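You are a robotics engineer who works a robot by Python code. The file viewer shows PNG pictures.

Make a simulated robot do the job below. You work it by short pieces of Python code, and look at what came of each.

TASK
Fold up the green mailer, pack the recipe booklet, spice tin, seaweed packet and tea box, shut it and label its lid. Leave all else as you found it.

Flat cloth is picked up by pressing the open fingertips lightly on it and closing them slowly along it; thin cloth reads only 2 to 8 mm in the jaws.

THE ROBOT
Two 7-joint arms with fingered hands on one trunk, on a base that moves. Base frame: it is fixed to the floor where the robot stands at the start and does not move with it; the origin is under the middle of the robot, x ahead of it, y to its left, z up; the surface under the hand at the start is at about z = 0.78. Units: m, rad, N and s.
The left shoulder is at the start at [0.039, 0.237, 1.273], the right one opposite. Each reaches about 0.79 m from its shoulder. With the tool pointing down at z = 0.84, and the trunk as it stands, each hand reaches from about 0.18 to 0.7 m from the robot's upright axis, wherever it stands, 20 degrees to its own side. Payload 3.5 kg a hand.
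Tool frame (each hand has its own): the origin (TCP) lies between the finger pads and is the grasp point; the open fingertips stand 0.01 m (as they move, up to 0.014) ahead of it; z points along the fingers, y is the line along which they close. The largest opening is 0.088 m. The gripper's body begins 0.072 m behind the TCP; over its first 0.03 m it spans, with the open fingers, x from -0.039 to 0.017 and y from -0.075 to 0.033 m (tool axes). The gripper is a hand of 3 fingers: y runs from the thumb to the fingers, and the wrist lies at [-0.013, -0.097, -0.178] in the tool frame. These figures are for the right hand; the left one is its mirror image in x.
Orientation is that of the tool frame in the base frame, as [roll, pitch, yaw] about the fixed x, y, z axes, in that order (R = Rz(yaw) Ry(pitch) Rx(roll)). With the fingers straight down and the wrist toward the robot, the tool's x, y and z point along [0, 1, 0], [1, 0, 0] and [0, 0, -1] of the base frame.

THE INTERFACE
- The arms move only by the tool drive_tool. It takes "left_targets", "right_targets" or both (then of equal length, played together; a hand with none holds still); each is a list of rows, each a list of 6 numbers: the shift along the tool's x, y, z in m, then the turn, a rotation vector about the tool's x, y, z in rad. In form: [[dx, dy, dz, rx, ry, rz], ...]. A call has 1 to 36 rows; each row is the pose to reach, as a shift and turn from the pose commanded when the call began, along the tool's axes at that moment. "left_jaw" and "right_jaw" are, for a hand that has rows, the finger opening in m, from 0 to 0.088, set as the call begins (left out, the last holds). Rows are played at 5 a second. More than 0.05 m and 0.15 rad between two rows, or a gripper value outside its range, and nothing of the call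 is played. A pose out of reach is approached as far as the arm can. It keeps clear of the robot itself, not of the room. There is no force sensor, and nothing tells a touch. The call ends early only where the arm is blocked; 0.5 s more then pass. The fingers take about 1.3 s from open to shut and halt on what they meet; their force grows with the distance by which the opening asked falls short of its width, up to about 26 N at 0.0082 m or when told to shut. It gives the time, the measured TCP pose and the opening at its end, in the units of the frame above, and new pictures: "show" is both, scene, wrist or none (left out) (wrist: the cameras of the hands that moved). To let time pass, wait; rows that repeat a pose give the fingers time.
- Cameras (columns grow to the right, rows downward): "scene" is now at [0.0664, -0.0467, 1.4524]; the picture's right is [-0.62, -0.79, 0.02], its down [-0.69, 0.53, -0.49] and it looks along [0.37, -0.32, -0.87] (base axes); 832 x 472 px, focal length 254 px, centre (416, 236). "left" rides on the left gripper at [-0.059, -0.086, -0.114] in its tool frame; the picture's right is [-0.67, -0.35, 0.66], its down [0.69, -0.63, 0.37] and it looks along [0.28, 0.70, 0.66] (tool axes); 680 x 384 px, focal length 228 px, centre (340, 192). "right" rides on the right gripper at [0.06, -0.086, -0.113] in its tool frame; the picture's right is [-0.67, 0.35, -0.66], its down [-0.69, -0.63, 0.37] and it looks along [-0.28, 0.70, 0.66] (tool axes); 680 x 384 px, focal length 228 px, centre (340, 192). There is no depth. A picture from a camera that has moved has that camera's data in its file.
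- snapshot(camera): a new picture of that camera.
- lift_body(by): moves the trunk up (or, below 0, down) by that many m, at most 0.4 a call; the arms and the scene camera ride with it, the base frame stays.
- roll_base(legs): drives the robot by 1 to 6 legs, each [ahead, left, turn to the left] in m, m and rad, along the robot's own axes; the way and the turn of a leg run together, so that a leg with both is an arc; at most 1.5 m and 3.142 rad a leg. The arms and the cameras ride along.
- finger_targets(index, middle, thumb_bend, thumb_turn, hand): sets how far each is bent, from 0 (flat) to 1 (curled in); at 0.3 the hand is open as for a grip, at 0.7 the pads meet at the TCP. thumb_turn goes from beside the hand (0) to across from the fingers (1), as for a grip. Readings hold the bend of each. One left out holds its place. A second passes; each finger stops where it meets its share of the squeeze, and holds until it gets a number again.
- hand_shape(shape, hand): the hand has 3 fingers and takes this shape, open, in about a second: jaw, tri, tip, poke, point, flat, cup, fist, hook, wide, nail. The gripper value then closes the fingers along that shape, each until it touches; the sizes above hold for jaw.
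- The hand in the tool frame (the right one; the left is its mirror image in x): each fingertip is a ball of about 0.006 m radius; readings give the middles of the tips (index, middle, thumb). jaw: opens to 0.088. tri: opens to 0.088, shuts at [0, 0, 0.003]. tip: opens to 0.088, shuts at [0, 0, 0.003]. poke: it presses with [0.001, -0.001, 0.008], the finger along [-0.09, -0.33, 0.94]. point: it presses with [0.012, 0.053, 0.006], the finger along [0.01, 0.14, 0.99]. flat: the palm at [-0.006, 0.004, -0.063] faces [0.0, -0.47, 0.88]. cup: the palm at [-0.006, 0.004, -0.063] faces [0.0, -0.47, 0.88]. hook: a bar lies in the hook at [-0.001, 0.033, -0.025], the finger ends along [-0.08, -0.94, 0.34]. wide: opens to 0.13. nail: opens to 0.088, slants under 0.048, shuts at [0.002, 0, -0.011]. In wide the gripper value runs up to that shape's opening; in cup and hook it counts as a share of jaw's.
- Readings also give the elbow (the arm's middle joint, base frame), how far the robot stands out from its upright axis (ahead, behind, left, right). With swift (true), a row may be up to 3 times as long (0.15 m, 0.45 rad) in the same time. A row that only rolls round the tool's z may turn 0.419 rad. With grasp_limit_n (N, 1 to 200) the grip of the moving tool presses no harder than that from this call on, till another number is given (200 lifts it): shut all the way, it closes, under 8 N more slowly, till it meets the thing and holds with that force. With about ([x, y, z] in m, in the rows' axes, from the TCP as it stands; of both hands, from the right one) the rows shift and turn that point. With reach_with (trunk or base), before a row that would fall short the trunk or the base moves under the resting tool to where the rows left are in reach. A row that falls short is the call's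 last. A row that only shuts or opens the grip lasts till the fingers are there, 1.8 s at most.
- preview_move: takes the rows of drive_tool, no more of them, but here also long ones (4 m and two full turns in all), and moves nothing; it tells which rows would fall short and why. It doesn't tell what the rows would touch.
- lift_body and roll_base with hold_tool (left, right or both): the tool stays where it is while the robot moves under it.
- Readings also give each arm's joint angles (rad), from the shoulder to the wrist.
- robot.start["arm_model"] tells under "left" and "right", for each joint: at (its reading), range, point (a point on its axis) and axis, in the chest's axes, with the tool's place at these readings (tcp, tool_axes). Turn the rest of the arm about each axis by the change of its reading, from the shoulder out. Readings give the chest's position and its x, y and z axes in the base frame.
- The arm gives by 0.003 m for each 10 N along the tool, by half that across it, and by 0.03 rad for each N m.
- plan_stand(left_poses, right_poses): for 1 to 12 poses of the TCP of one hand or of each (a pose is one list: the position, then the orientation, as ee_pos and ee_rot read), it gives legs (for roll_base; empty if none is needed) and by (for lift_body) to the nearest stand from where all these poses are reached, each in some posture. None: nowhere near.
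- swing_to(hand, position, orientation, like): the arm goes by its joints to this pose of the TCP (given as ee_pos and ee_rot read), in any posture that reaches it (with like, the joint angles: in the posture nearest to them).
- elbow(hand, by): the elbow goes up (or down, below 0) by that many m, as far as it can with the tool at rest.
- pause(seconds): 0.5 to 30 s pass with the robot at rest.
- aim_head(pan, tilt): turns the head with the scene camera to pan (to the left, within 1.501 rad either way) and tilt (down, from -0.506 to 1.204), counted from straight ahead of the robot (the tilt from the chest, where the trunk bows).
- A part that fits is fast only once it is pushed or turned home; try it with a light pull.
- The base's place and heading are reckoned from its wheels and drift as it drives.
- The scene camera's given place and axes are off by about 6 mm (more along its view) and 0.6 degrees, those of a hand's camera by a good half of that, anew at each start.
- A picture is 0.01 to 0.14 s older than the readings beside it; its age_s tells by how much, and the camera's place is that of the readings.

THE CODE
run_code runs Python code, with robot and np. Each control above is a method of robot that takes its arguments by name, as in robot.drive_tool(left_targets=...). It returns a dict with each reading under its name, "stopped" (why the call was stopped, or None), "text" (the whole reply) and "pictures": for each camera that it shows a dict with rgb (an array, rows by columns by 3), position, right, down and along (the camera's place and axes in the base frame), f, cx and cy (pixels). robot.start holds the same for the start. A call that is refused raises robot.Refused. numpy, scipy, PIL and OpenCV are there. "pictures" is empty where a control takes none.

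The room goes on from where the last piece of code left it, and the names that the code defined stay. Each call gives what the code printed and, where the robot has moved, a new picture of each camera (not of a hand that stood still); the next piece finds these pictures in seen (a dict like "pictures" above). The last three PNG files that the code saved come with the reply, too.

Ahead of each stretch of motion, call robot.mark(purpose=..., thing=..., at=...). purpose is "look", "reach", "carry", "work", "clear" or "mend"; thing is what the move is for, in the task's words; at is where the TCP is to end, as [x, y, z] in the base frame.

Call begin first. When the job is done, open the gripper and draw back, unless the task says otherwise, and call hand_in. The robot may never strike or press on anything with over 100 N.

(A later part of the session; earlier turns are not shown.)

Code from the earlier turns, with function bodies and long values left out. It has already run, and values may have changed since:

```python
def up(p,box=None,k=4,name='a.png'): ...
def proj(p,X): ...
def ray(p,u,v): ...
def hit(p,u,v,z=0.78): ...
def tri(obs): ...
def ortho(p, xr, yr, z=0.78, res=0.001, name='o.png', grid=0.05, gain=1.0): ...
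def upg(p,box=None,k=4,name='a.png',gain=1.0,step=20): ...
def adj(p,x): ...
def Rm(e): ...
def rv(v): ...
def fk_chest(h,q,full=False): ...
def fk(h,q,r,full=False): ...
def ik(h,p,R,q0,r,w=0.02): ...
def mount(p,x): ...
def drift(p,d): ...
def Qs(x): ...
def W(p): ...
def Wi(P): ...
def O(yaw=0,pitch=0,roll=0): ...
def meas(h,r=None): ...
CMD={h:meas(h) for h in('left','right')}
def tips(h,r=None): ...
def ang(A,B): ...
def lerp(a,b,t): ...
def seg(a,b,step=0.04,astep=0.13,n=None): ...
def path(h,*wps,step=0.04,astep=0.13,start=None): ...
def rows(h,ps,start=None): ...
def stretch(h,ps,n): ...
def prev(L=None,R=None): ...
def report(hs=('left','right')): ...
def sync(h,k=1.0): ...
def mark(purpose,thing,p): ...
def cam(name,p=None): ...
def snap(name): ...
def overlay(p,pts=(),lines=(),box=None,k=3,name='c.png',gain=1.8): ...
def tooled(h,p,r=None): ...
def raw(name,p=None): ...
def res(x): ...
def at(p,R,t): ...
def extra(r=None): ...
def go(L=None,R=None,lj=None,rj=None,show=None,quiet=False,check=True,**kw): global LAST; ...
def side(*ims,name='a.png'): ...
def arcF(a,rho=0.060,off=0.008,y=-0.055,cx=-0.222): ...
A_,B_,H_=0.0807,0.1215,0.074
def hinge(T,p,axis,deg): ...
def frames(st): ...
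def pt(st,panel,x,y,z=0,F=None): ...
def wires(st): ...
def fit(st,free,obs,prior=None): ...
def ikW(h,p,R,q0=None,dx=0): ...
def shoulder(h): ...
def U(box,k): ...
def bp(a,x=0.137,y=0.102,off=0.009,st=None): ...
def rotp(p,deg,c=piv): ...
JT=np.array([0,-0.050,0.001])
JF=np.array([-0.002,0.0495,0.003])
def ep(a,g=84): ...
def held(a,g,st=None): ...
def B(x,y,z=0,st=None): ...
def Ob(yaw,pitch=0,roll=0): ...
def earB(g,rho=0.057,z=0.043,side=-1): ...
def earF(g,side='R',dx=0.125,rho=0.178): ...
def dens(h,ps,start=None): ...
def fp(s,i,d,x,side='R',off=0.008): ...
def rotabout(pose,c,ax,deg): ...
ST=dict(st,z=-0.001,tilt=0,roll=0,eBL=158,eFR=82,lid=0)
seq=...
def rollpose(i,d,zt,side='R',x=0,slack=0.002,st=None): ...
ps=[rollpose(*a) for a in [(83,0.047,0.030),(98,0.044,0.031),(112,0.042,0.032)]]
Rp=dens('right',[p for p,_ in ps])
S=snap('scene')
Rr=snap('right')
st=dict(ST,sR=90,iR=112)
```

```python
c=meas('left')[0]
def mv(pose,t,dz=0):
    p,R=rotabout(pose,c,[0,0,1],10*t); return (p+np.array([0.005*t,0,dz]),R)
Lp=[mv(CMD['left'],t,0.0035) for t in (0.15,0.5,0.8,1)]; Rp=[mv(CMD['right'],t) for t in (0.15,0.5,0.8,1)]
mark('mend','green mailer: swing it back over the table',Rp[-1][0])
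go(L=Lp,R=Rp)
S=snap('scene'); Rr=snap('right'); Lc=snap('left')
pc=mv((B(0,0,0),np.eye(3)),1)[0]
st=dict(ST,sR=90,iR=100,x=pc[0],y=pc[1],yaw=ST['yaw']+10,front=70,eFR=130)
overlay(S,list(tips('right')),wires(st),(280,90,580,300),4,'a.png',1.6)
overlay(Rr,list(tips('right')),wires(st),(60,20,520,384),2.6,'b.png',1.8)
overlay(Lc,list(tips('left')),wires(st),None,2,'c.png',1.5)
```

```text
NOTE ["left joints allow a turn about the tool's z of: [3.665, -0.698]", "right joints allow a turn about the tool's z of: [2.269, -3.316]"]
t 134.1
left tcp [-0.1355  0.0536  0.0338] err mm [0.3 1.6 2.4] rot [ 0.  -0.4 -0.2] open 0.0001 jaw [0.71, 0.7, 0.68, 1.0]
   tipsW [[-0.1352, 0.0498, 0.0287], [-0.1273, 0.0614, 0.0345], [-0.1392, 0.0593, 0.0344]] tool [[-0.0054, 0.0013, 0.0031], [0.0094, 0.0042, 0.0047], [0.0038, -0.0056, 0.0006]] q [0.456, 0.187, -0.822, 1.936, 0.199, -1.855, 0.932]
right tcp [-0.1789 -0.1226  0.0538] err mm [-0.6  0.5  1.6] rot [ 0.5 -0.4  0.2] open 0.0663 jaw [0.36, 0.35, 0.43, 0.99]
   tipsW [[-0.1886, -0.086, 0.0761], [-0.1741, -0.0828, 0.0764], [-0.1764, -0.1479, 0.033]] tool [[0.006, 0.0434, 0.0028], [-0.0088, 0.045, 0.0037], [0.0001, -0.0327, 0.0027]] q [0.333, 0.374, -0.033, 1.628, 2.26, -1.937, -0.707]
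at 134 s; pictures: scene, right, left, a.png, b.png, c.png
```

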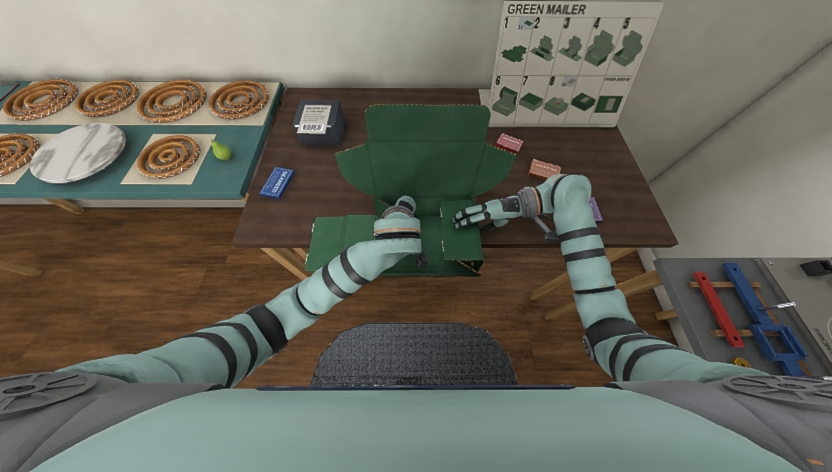

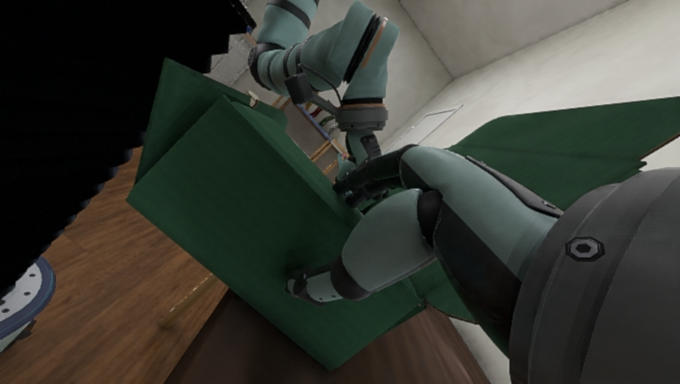

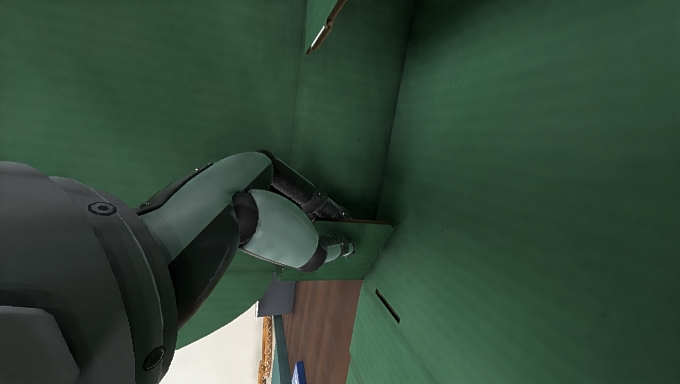

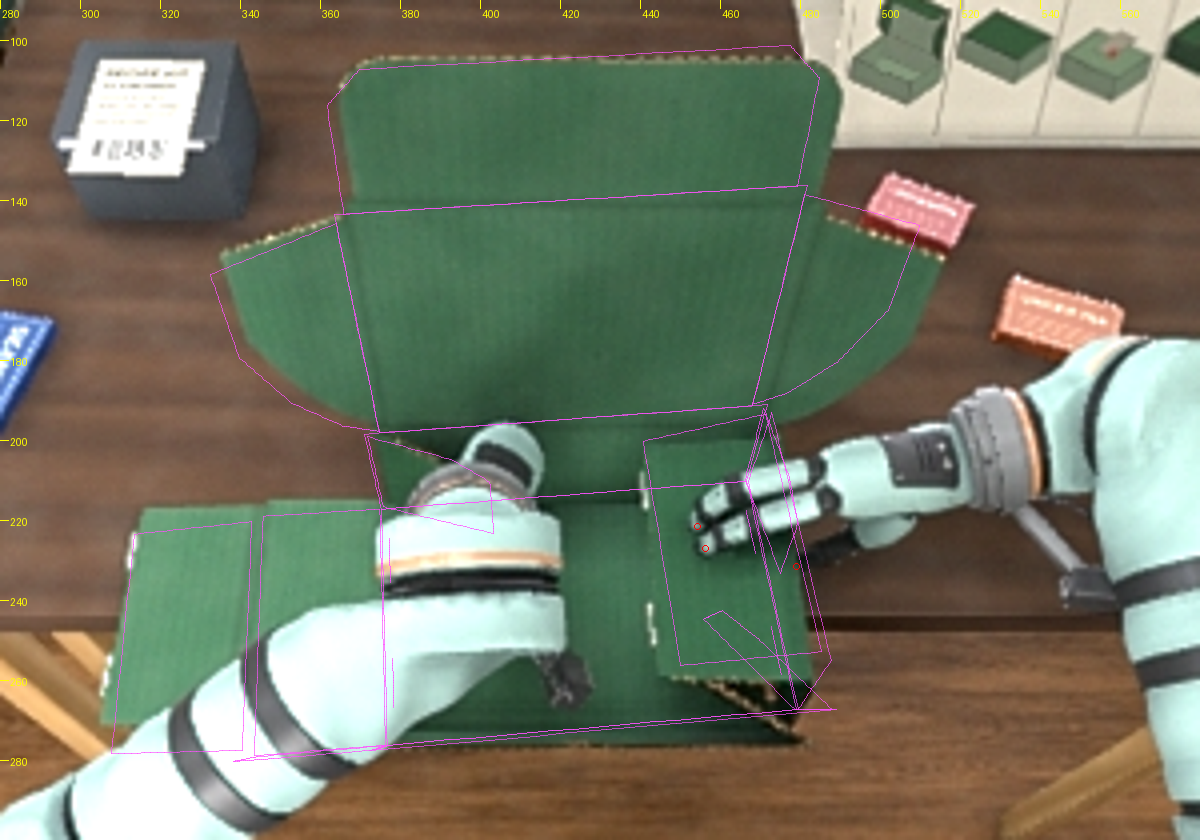

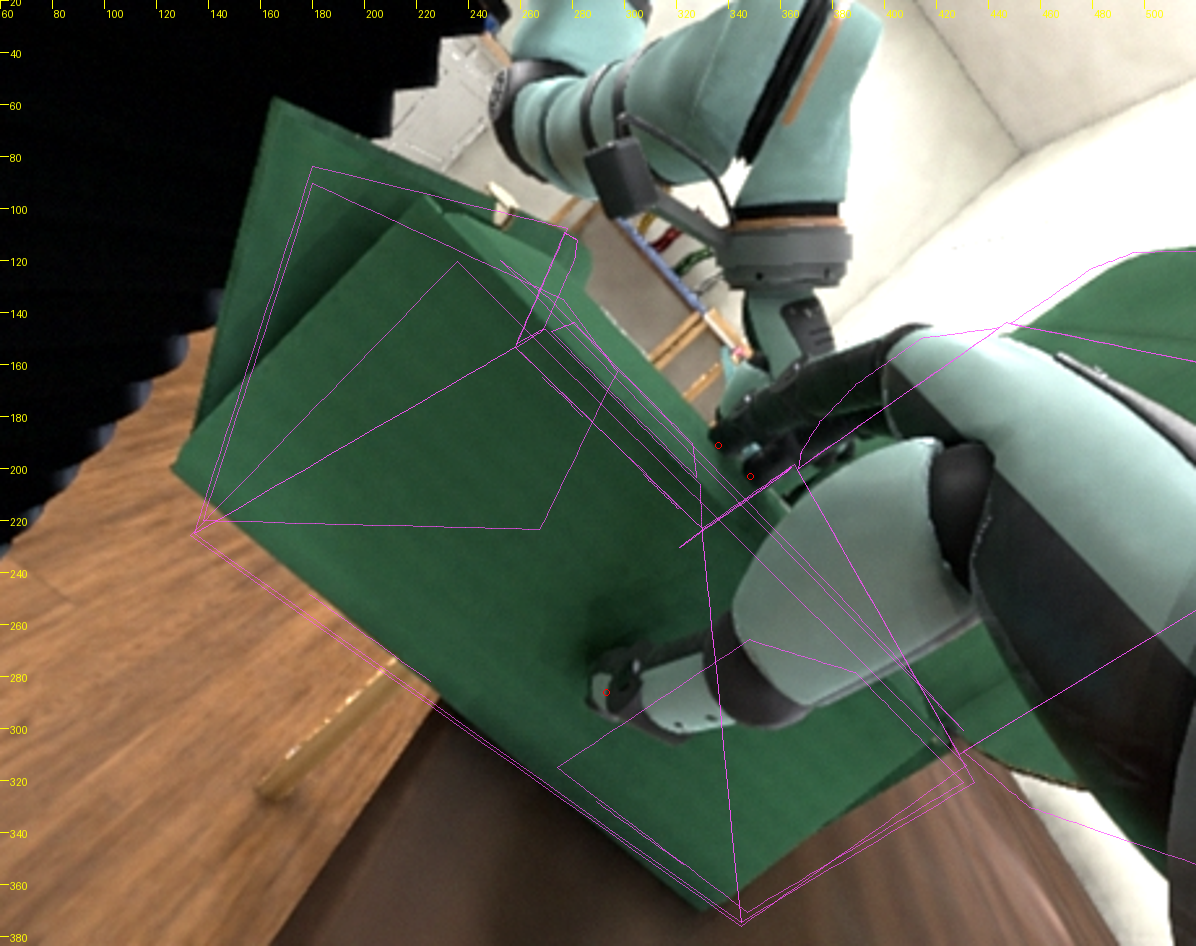

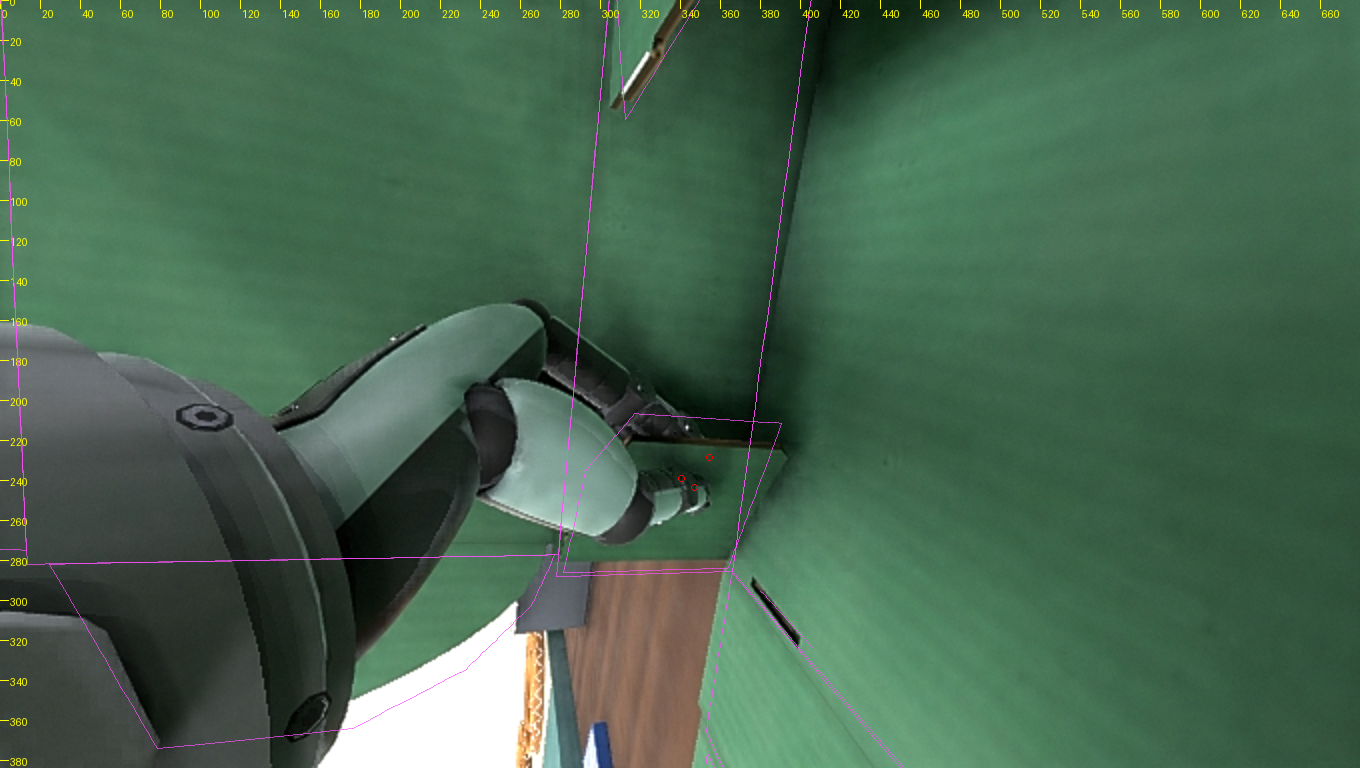

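```python
uS=U((280,90,580,300),4); uR=U((60,20,520,384),2.6)
obs=[(S,uS(805,742),'front',-0.1547,-0.1215),(S,uS(945,258),'dR',0.278,-0.178),(S,uS(220,256),'dL',0.278,0.178),(S,uS(142,508),'iL',0.073,0.279),(S,uS(100,724),'iL',-0.073,0.279),
 (S,uS(660,678),'iR',-0.073,-0.279),(S,uS(646,446),'iR',0.073,-0.279),(S,uS(814,696),'sR',-0.0807,-0.198),
 (Rr,uR(170,466),'sR',-0.0807,-0.1225),(Rr,uR(702,910),'sR',0.0807,-0.1225),(Rr,uR(428,196),'sR',-0.0807,-0.198),(Rr,uR(273,96),'front',-0.1547,-0.1215),
 (Lc,np.array([306.5,54]),'iR',0.073,-0.279),(Lc,np.array([362,281]),'base',0.0807,0.1215),(Lc,np.array([392,225]),'eBL',0.083,0.196),(S,uS(700,680),'eFR',-0.149,-0.172)]
st=fit(dict(st,yaw=1,eBL=155),['x','y','z','yaw','tilt','roll','sR','iR','back','front','eBL','eFR'],obs[:-1])
overlay(S,list(tips('right')),wires(st),(400,170,540,300),8,'a.png',1.8)
overlay(Rr,list(tips('right')),wires(st),(60,20,520,384),2.6,'b.png',1.8)
```

```text
{'x': -0.1911, 'y': -0.0146, 'z': 0.001, 'yaw': 0.5224, 'tilt': 0.1782, 'roll': 0.6304, 'sR': 92.2332, 'iR': 94.2075, 'back': 84.3032, 'front': 67.728, 'eBL': 149.0107, 'eFR': 130.0} res [ 3.6  0.3 -1.  -1.   0.8 -0.5 -0.9 -0.5 -1.3 -0.6 -0.1 -0.3 -0.5  0.2 -0.5 -2.2  0.2 -1.9  1.2 -1.6 -0.9  1.1 -0.3  0.7  0.  -0.1 -1.  -0.9  2.6 -1. ]
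at 134 s; pictures: a.png, b.png
```

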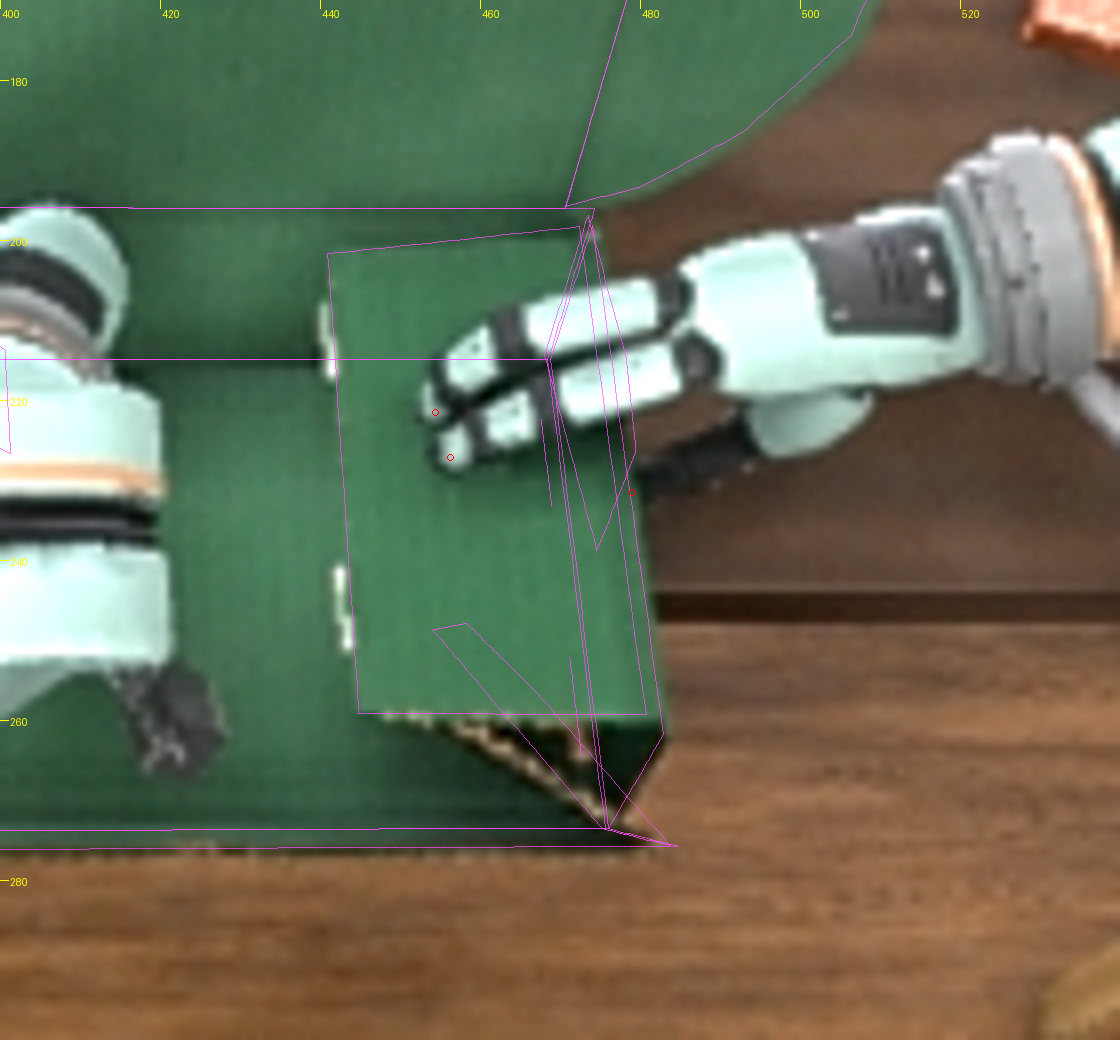

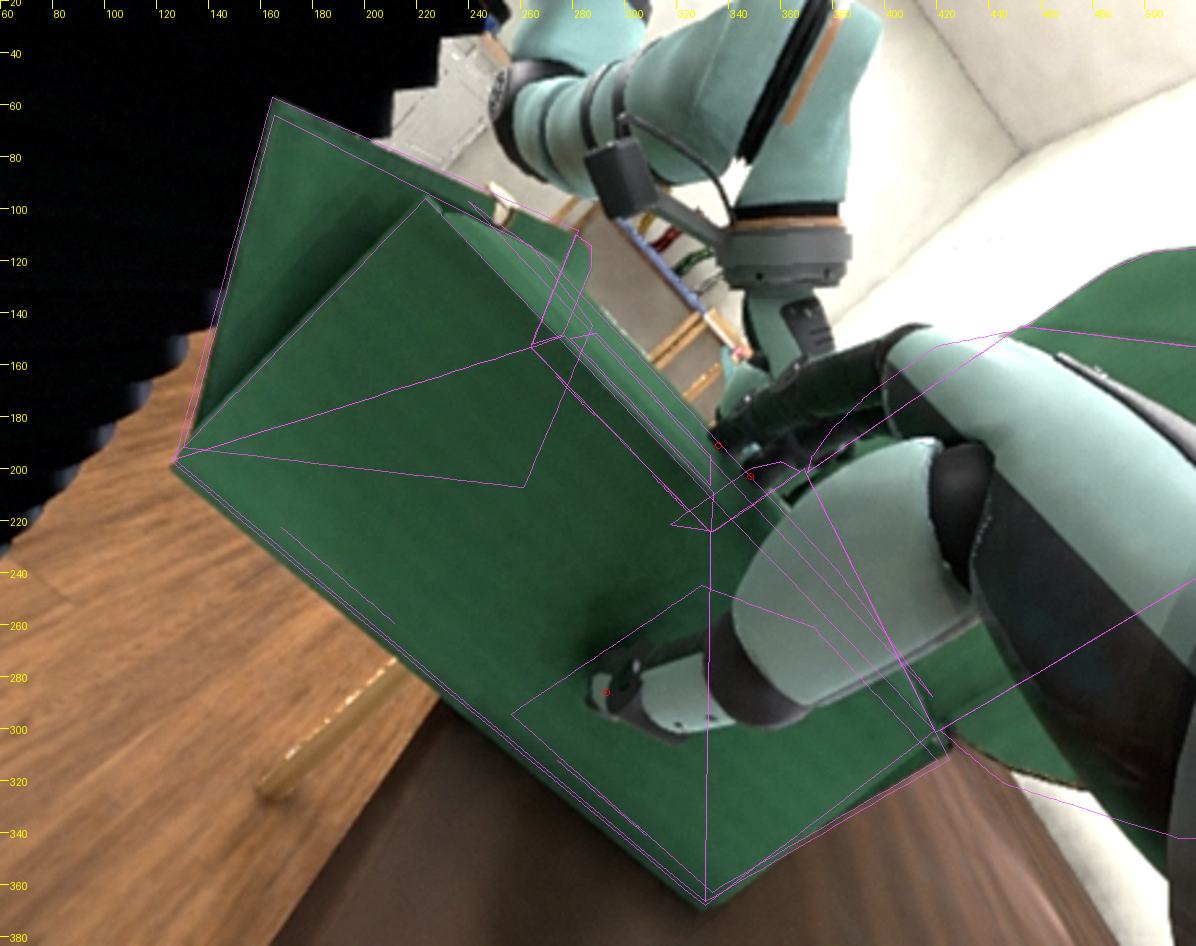

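```python
ST=dict(st,z=-0.0005,tilt=0,roll=0,eFR=147,front=69,sR=91,iR=97)
p0,R0=CMD['left']; y=R0[:,1]; print(np.round(R0,2))
Lp=dens('left',[(p0-0.008*y+[0,0,0.004],R0),(p0-0.011*y+[0,0,0.014],R0),(p0-0.016*y+[0,0,0.055],R0),(B(-0.005,0.045,0.118),Ob(-22,-14)),(B(-0.045,0.035,0.115),Ob(-12,-28))])
print(len(Lp)); print(prev(L=Lp+[(B(-0.04,0.035,0.03),Ob(-12,-30))]))
mark('mend','green mailer: front wall',Lp[-1][0])
go(L=Lp,lj=0.02); report(['right'])
LAST=robot.hand_shape(shape='wide',hand='left'); report(['left'])
S=snap('scene'); Rr=snap('right'); Lc=snap('left')
overlay(S,list(tips('left')),wires(ST),(280,90,580,300),4,'a.png',1.6)
overlay(Rr,list(tips('left')),wires(ST),(60,20,520,384),2.6,'b.png',1.8)
overlay(Lc,list(tips('left')),wires(ST),None,2,'c.png',1.5)
```

```text
[[ 0.33  0.9   0.28]
 [ 0.82 -0.42  0.39]
 [ 0.47  0.1  -0.88]]
11
every row is in reach
left fingertips at the last pose, as now bent (base frame): [[0.141, -0.29, 0.811], [0.147, -0.277, 0.808], [0.139, -0.28, 0.816]]
NOTE ["left joints allow a turn about the tool's z of: [2.269, -1.396]"]
t 139.9
left tcp [-0.2352  0.0216  0.1152] err mm [1.2 1.6 0.7] rot [ 0.3 -0.1  0.3] open 0.0204 jaw [0.61, 0.6, 0.61, 1.0]
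   tipsW [[-0.2239, 0.014, 0.1045], [-0.221, 0.0285, 0.1055], [-0.2515, 0.0257, 0.1205]] tool [[-0.0053, 0.0161, 0.0035], [0.0094, 0.0157, 0.0027], [0.0009, -0.0173, 0.0032]] q [1.258, 0.567, -1.171, 2.059, 1.819, -2.084, 2.169]
right tcp [-0.1776 -0.1232  0.0545] err mm [ 0.7 -0.2  2.3] rot [ 0.5 -0.3  0.1] open 0.0659 jaw [0.37, 0.35, 0.43, 0.99]
   tipsW [[-0.1878, -0.0876, 0.0763], [-0.1727, -0.0848, 0.0765], [-0.1752, -0.1485, 0.0337]] tool [[0.0067, 0.0424, 0.0027], [-0.0086, 0.0436, 0.0034], [0.0001, -0.0327, 0.0027]] q [0.33, 0.374, -0.031, 1.634, 2.258, -1.934, -0.705]
left tcp [-0.2351  0.0216  0.1152] err mm [1.3 1.6 0.7] rot [ 0.3 -0.2  0.3] open 0.1278 wide [0.14, 0.17, 0.0, 1.0]
   tipsW [[-0.1709, 0.0041, 0.0929], [-0.169, 0.018, 0.0919], [-0.2895, 0.0328, 0.1576]] tool [[-0.0049, 0.0691, -0.0114], [0.0091, 0.0689, -0.01], [0.0007, -0.0689, -0.0115]] q [1.257, 0.567, -1.169, 2.059, 1.817, -2.084, 2.168]
at 141 s; pictures: scene, left, a.png, b.png, c.png
```

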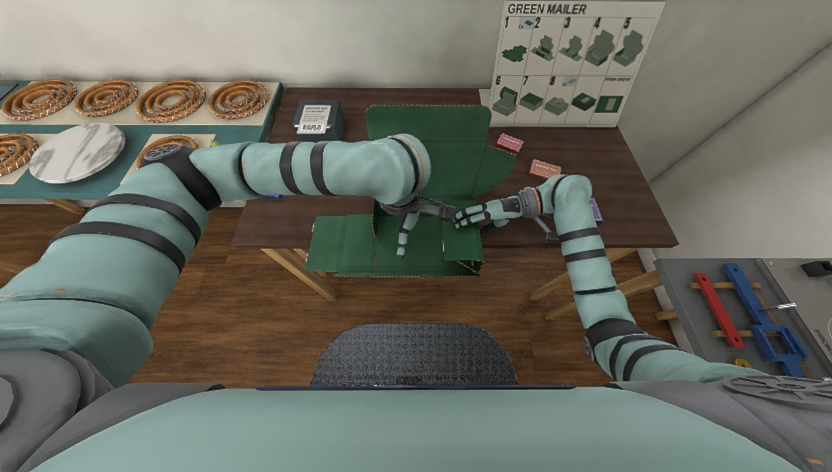

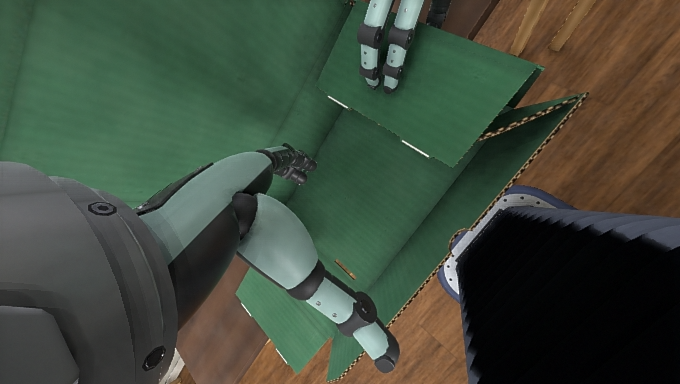

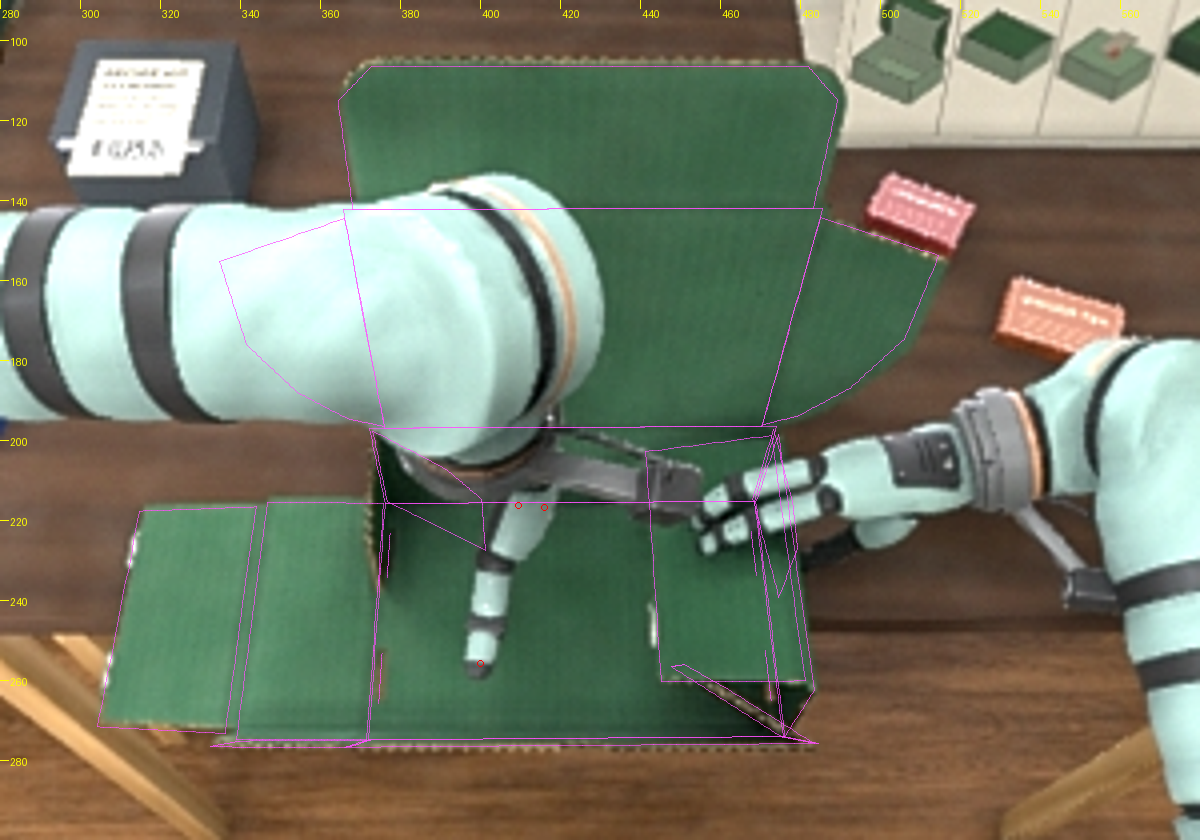

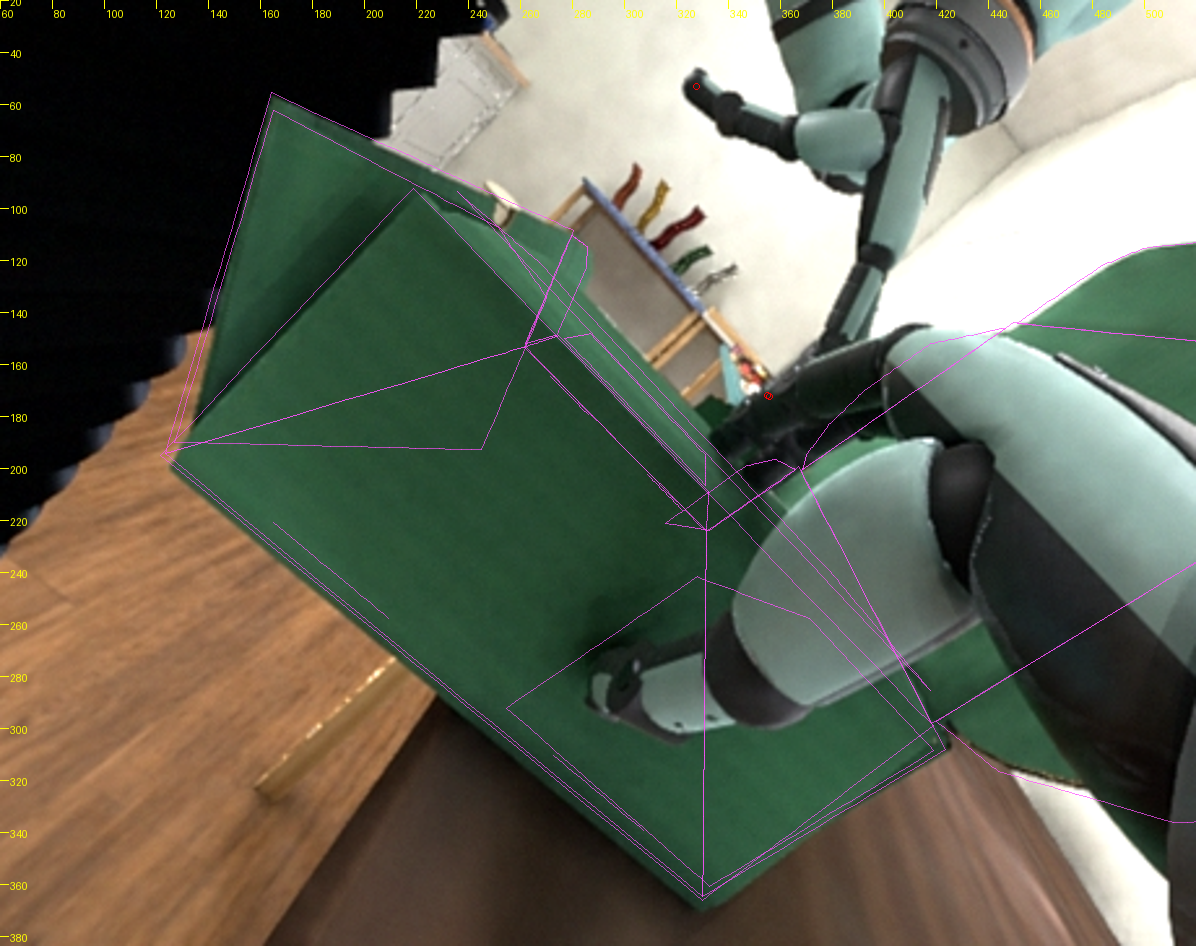

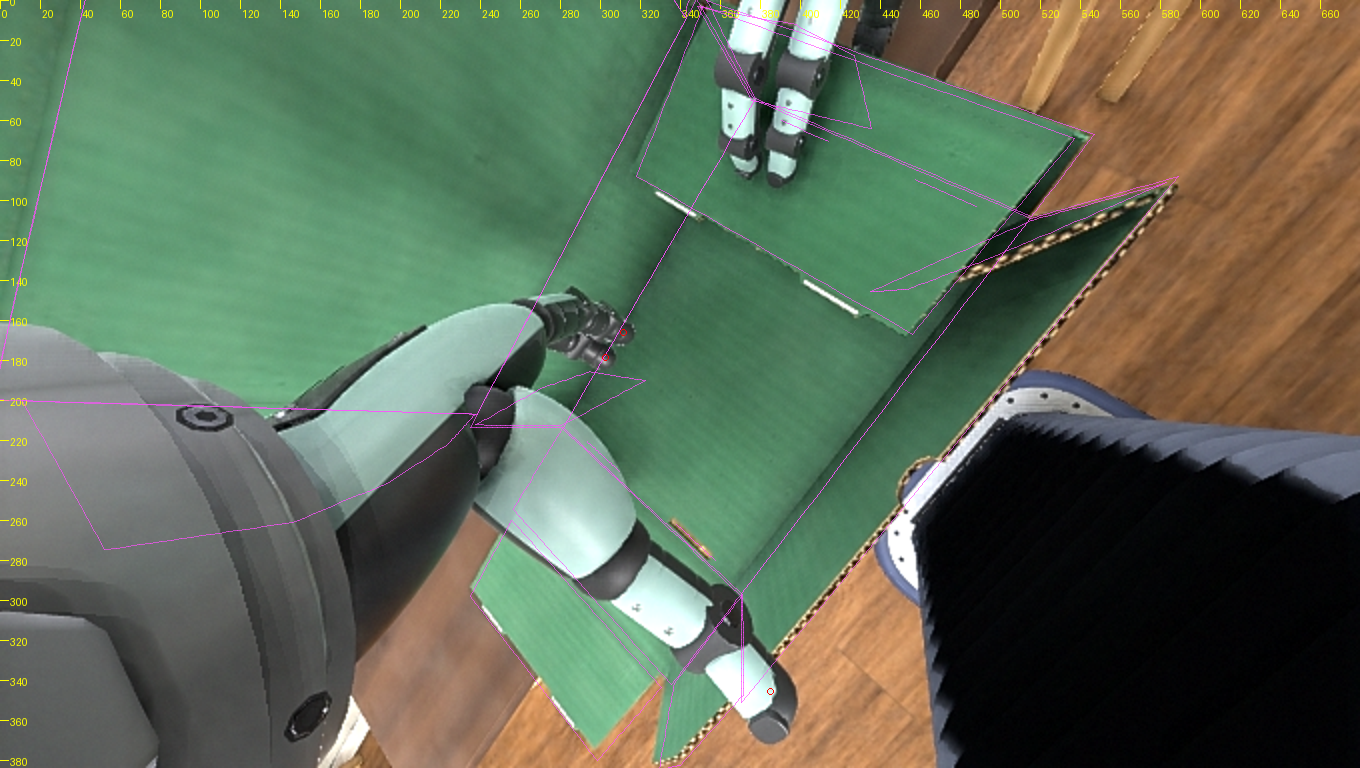

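```python
ST['eBL']=85
sync('left',0.7)
LT=np.array([0.0005,-0.0362,0.0025])
def fw(a,y=-0.07,h=0.057): return pt(dict(ST,front=a),'front',-A_-h,y,-0.008)
Rl=Ob(-45,35)
Lp=dens('left',[at(B(-0.122,-0.01,0.125),Ob(-30,8),LT),at(B(-0.125,-0.06,0.085),Ob(-42,29),LT),at(fw(61),Rl,LT)])
Lp+=[at(fw(a),Rl,LT) for a in (70,79,87,87)]
n=len(Lp); r0=CMD['right']; r1=(r0[0]+[0,0,0.005],r0[1])
Rp=[r0]*(n-3)+[lerp(r0,r1,0.4),r1,r1]
for p,R in Lp: print(np.round(p+R@LT,3),np.round(p+R@[0.002,0.036,0.003],3))
print(prev(L=Lp,R=Rp))
```

```text
[-0.277  0.019  0.129] [-0.212  0.004  0.102]
[-0.285  0.011  0.128] [-0.218 -0.009  0.108]
[-0.293  0.002  0.127] [-0.226 -0.022  0.114]
[-0.3   -0.007  0.126] [-0.233 -0.034  0.121]
[-0.307 -0.016  0.125] [-0.241 -0.047  0.127]
[-0.313 -0.026  0.124] [-0.25  -0.06   0.134]
[-0.314 -0.038  0.114] [-0.254 -0.074  0.13 ]
[-0.315 -0.05   0.104] [-0.258 -0.089  0.127]
[-0.315 -0.063  0.094] [-0.262 -0.103  0.123]
[-0.316 -0.076  0.084] [-0.267 -0.117  0.119]
[-0.306 -0.086  0.045] [-0.262 -0.126  0.086]
[-0.298 -0.086  0.05 ] [-0.255 -0.126  0.091]
[-0.29  -0.086  0.054] [-0.246 -0.126  0.095]
[-0.282 -0.085  0.056] [-0.239 -0.126  0.097]
[-0.282 -0.085  0.056] [-0.239 -0.126  0.097]
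every row is in reach
left fingertips at the last pose, as now bent (base frame): [[0.124, -0.45, 0.913], [0.136, -0.443, 0.913], [0.055, -0.357, 0.833]]
right fingertips at the last pose, as now bent (base frame): [[0.173, -0.398, 0.862], [0.188, -0.398, 0.863], [0.178, -0.46, 0.82]]
at 143 s; pictures: scene
```

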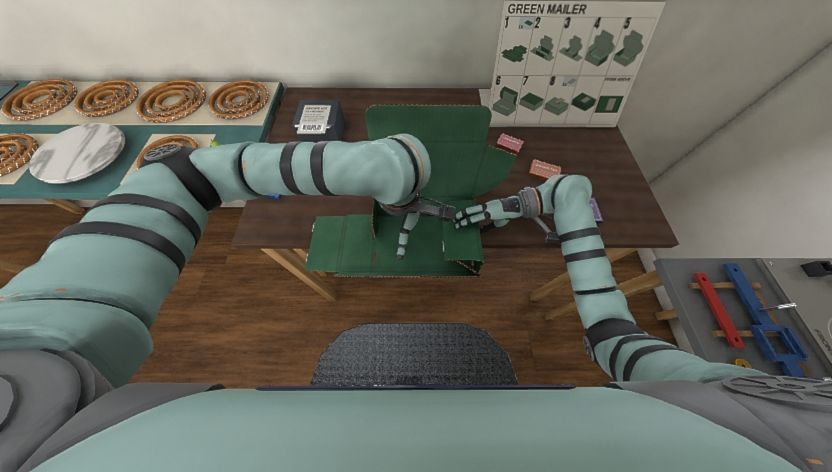

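```python
LT=np.array([0.0005,-0.038,0.0025])
Lp=dens('left',[at(B(-0.122,-0.01,0.125),Ob(-30,8),LT),at(B(-0.125,-0.06,0.085),Ob(-42,29),LT),at(fw(62)+[0,0,0.007],Rl,LT)])
Lp+=[at(fw(a,h=h),Rl,LT) for a,h in ((70,0.060),(79,0.058),(87,0.057))]
n=len(Lp); Rp=[r0]*(n-2)+[lerp(r0,r1,0.4),r1]
mark('mend','green mailer: front wall',Lp[-1][0])
go(L=Lp,R=Rp,lj=0.064)
S=snap('scene'); Rr=snap('right'); Lc=snap('left')
st=dict(ST,front=87,eFR=90)
overlay(S,list(tips('left')),wires(st),(380,170,560,310),6,'a.png',1.8)
overlay(Rr,list(tips('left')),wires(st),(60,20,520,384),2.6,'b.png',1.8)
overlay(Lc,list(tips('left')),wires(st),None,2,'c.png',1.5)
```

```text
NOTE ["left joints allow a turn about the tool's z of: [3.142, -1.222]", "right joints allow a turn about the tool's z of: [2.269, -3.316]"]
t 146.4
left tcp [-0.261  -0.1078  0.0798] err mm [ 0.3 -1.2 -0. ] rot [-0.2 -0.1 -0.2] open 0.0639 wide [0.41, 0.41, 0.41, 0.99]
   tipsW [[-0.2409, -0.1346, 0.0986], [-0.2315, -0.1241, 0.0993], [-0.2825, -0.0859, 0.0547]] tool [[-0.0049, 0.0379, 0.0038], [0.0091, 0.0378, 0.0028], [0.0005, -0.0395, 0.0028]] q [1.267, 0.361, -1.838, 2.154, 0.075, -1.628, 2.248]
right tcp [-0.1781 -0.1233  0.0596] err mm [ 0.2 -0.3  2.4] rot [ 0.4 -0.3 -0.1] open 0.0623 jaw [0.39, 0.38, 0.44, 0.99]
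   tipsW [[-0.1864, -0.0885, 0.0794], [-0.1725, -0.086, 0.0806], [-0.1759, -0.1465, 0.0402]] tool [[0.005, 0.0404, 0.0037], [-0.0091, 0.0421, 0.0035], [0.0, -0.0302, 0.0028]] q [0.33, 0.379, -0.033, 1.648, 2.258, -1.93, -0.691]
at 146 s; pictures: scene, right, left, a.png, b.png, c.png
```

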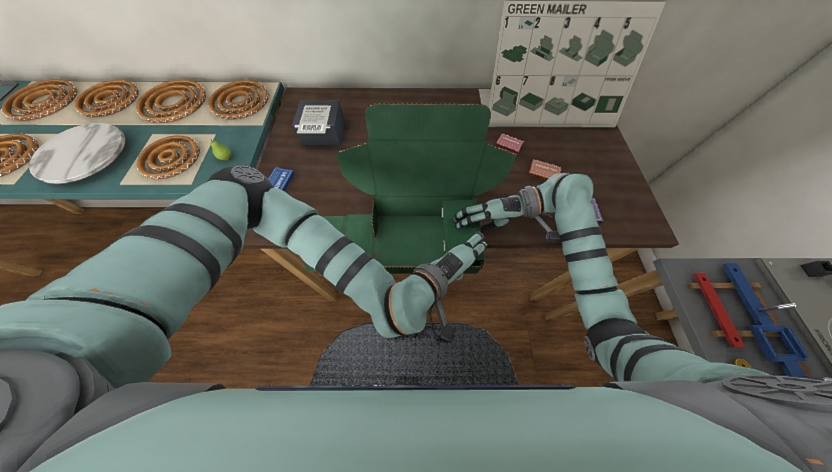

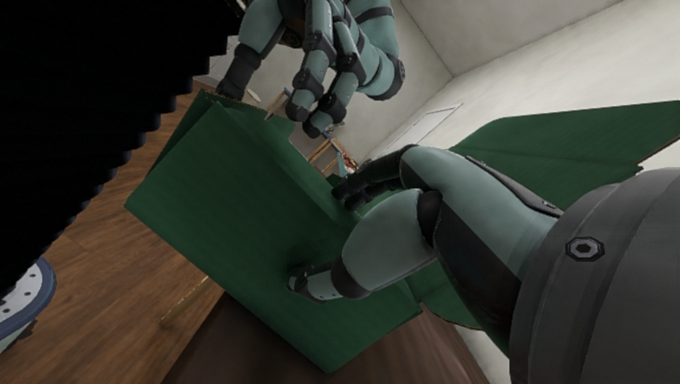

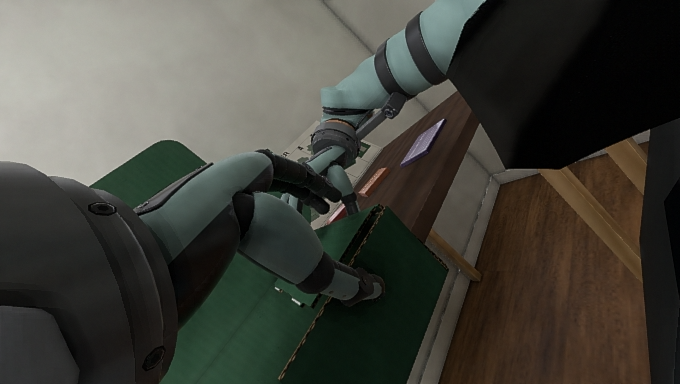

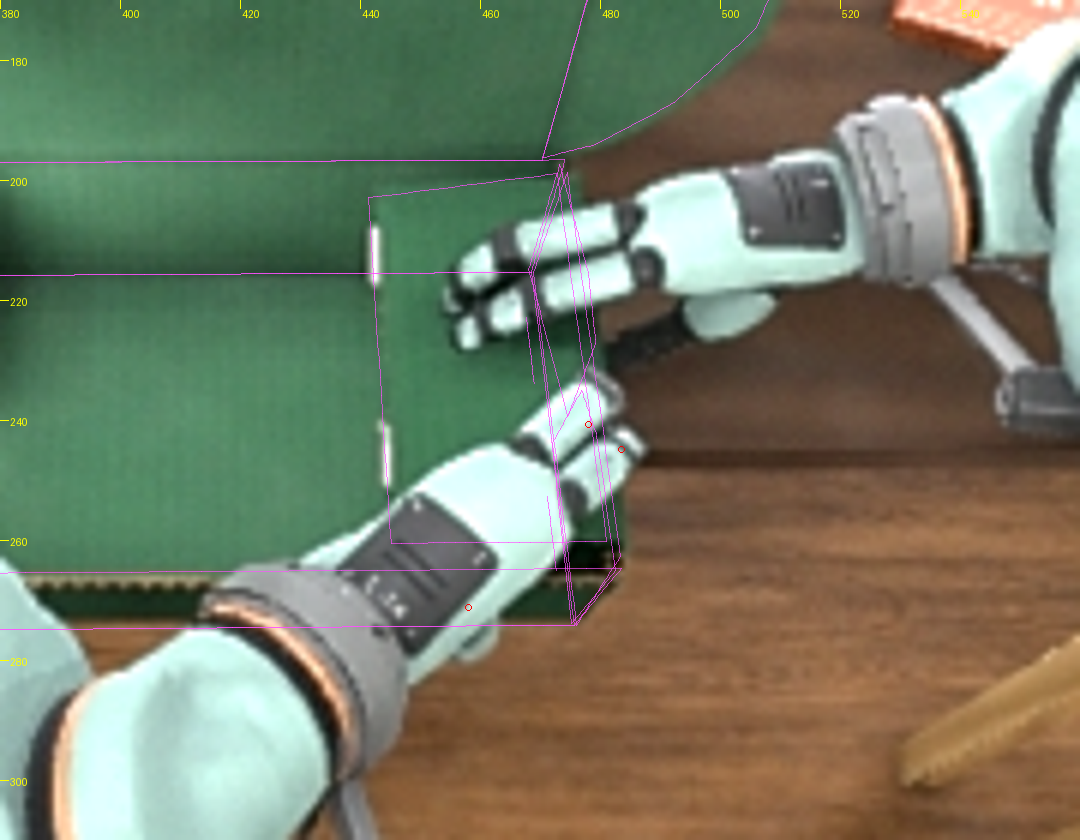

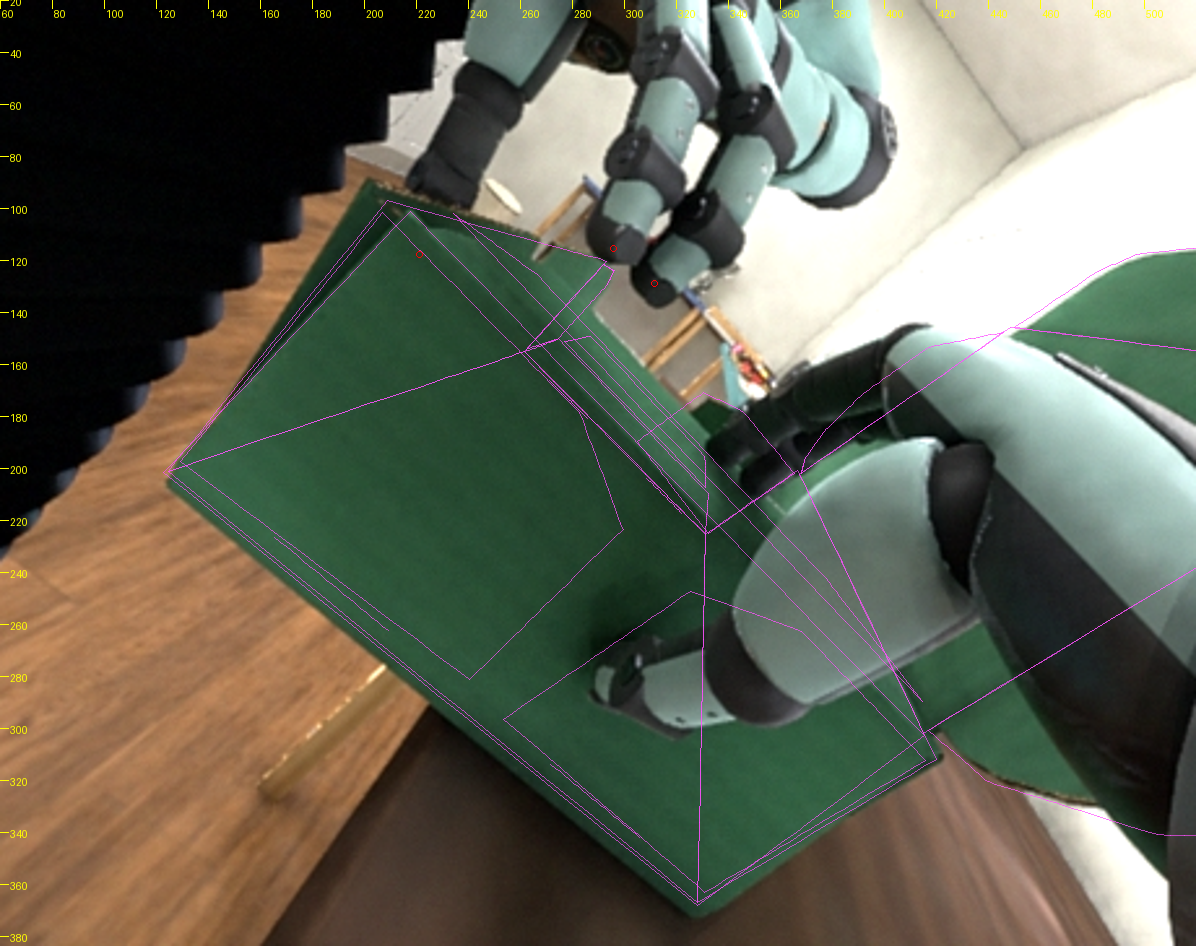

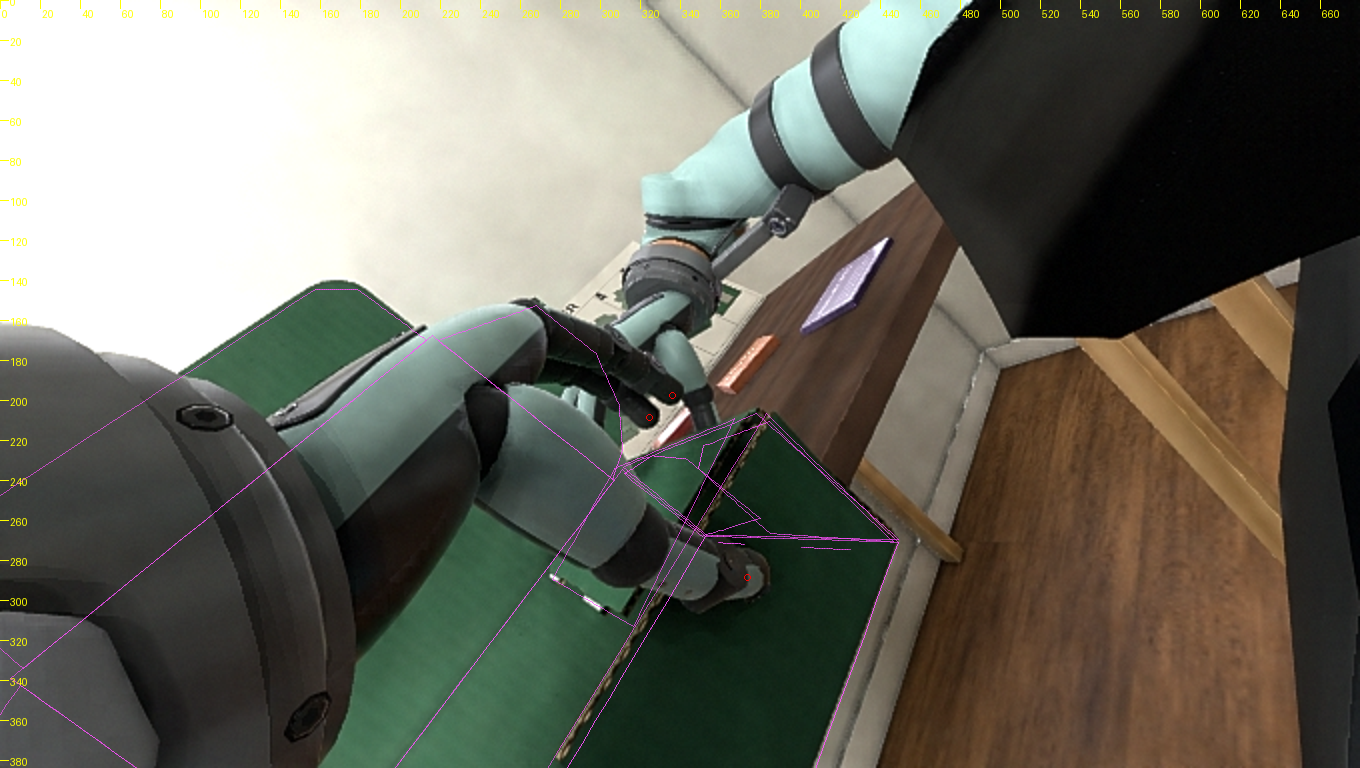

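```python
upg(S,(455,245,495,280),24,'a.png',3.0,5)
upg(Rr,(185,75,305,155),9,'b.png',3.0,10)
upg(Lc,(300,190,410,320),8,'c.png',4.0,10)
```

```text
at 146 s; pictures: a.png, b.png, c.png
```

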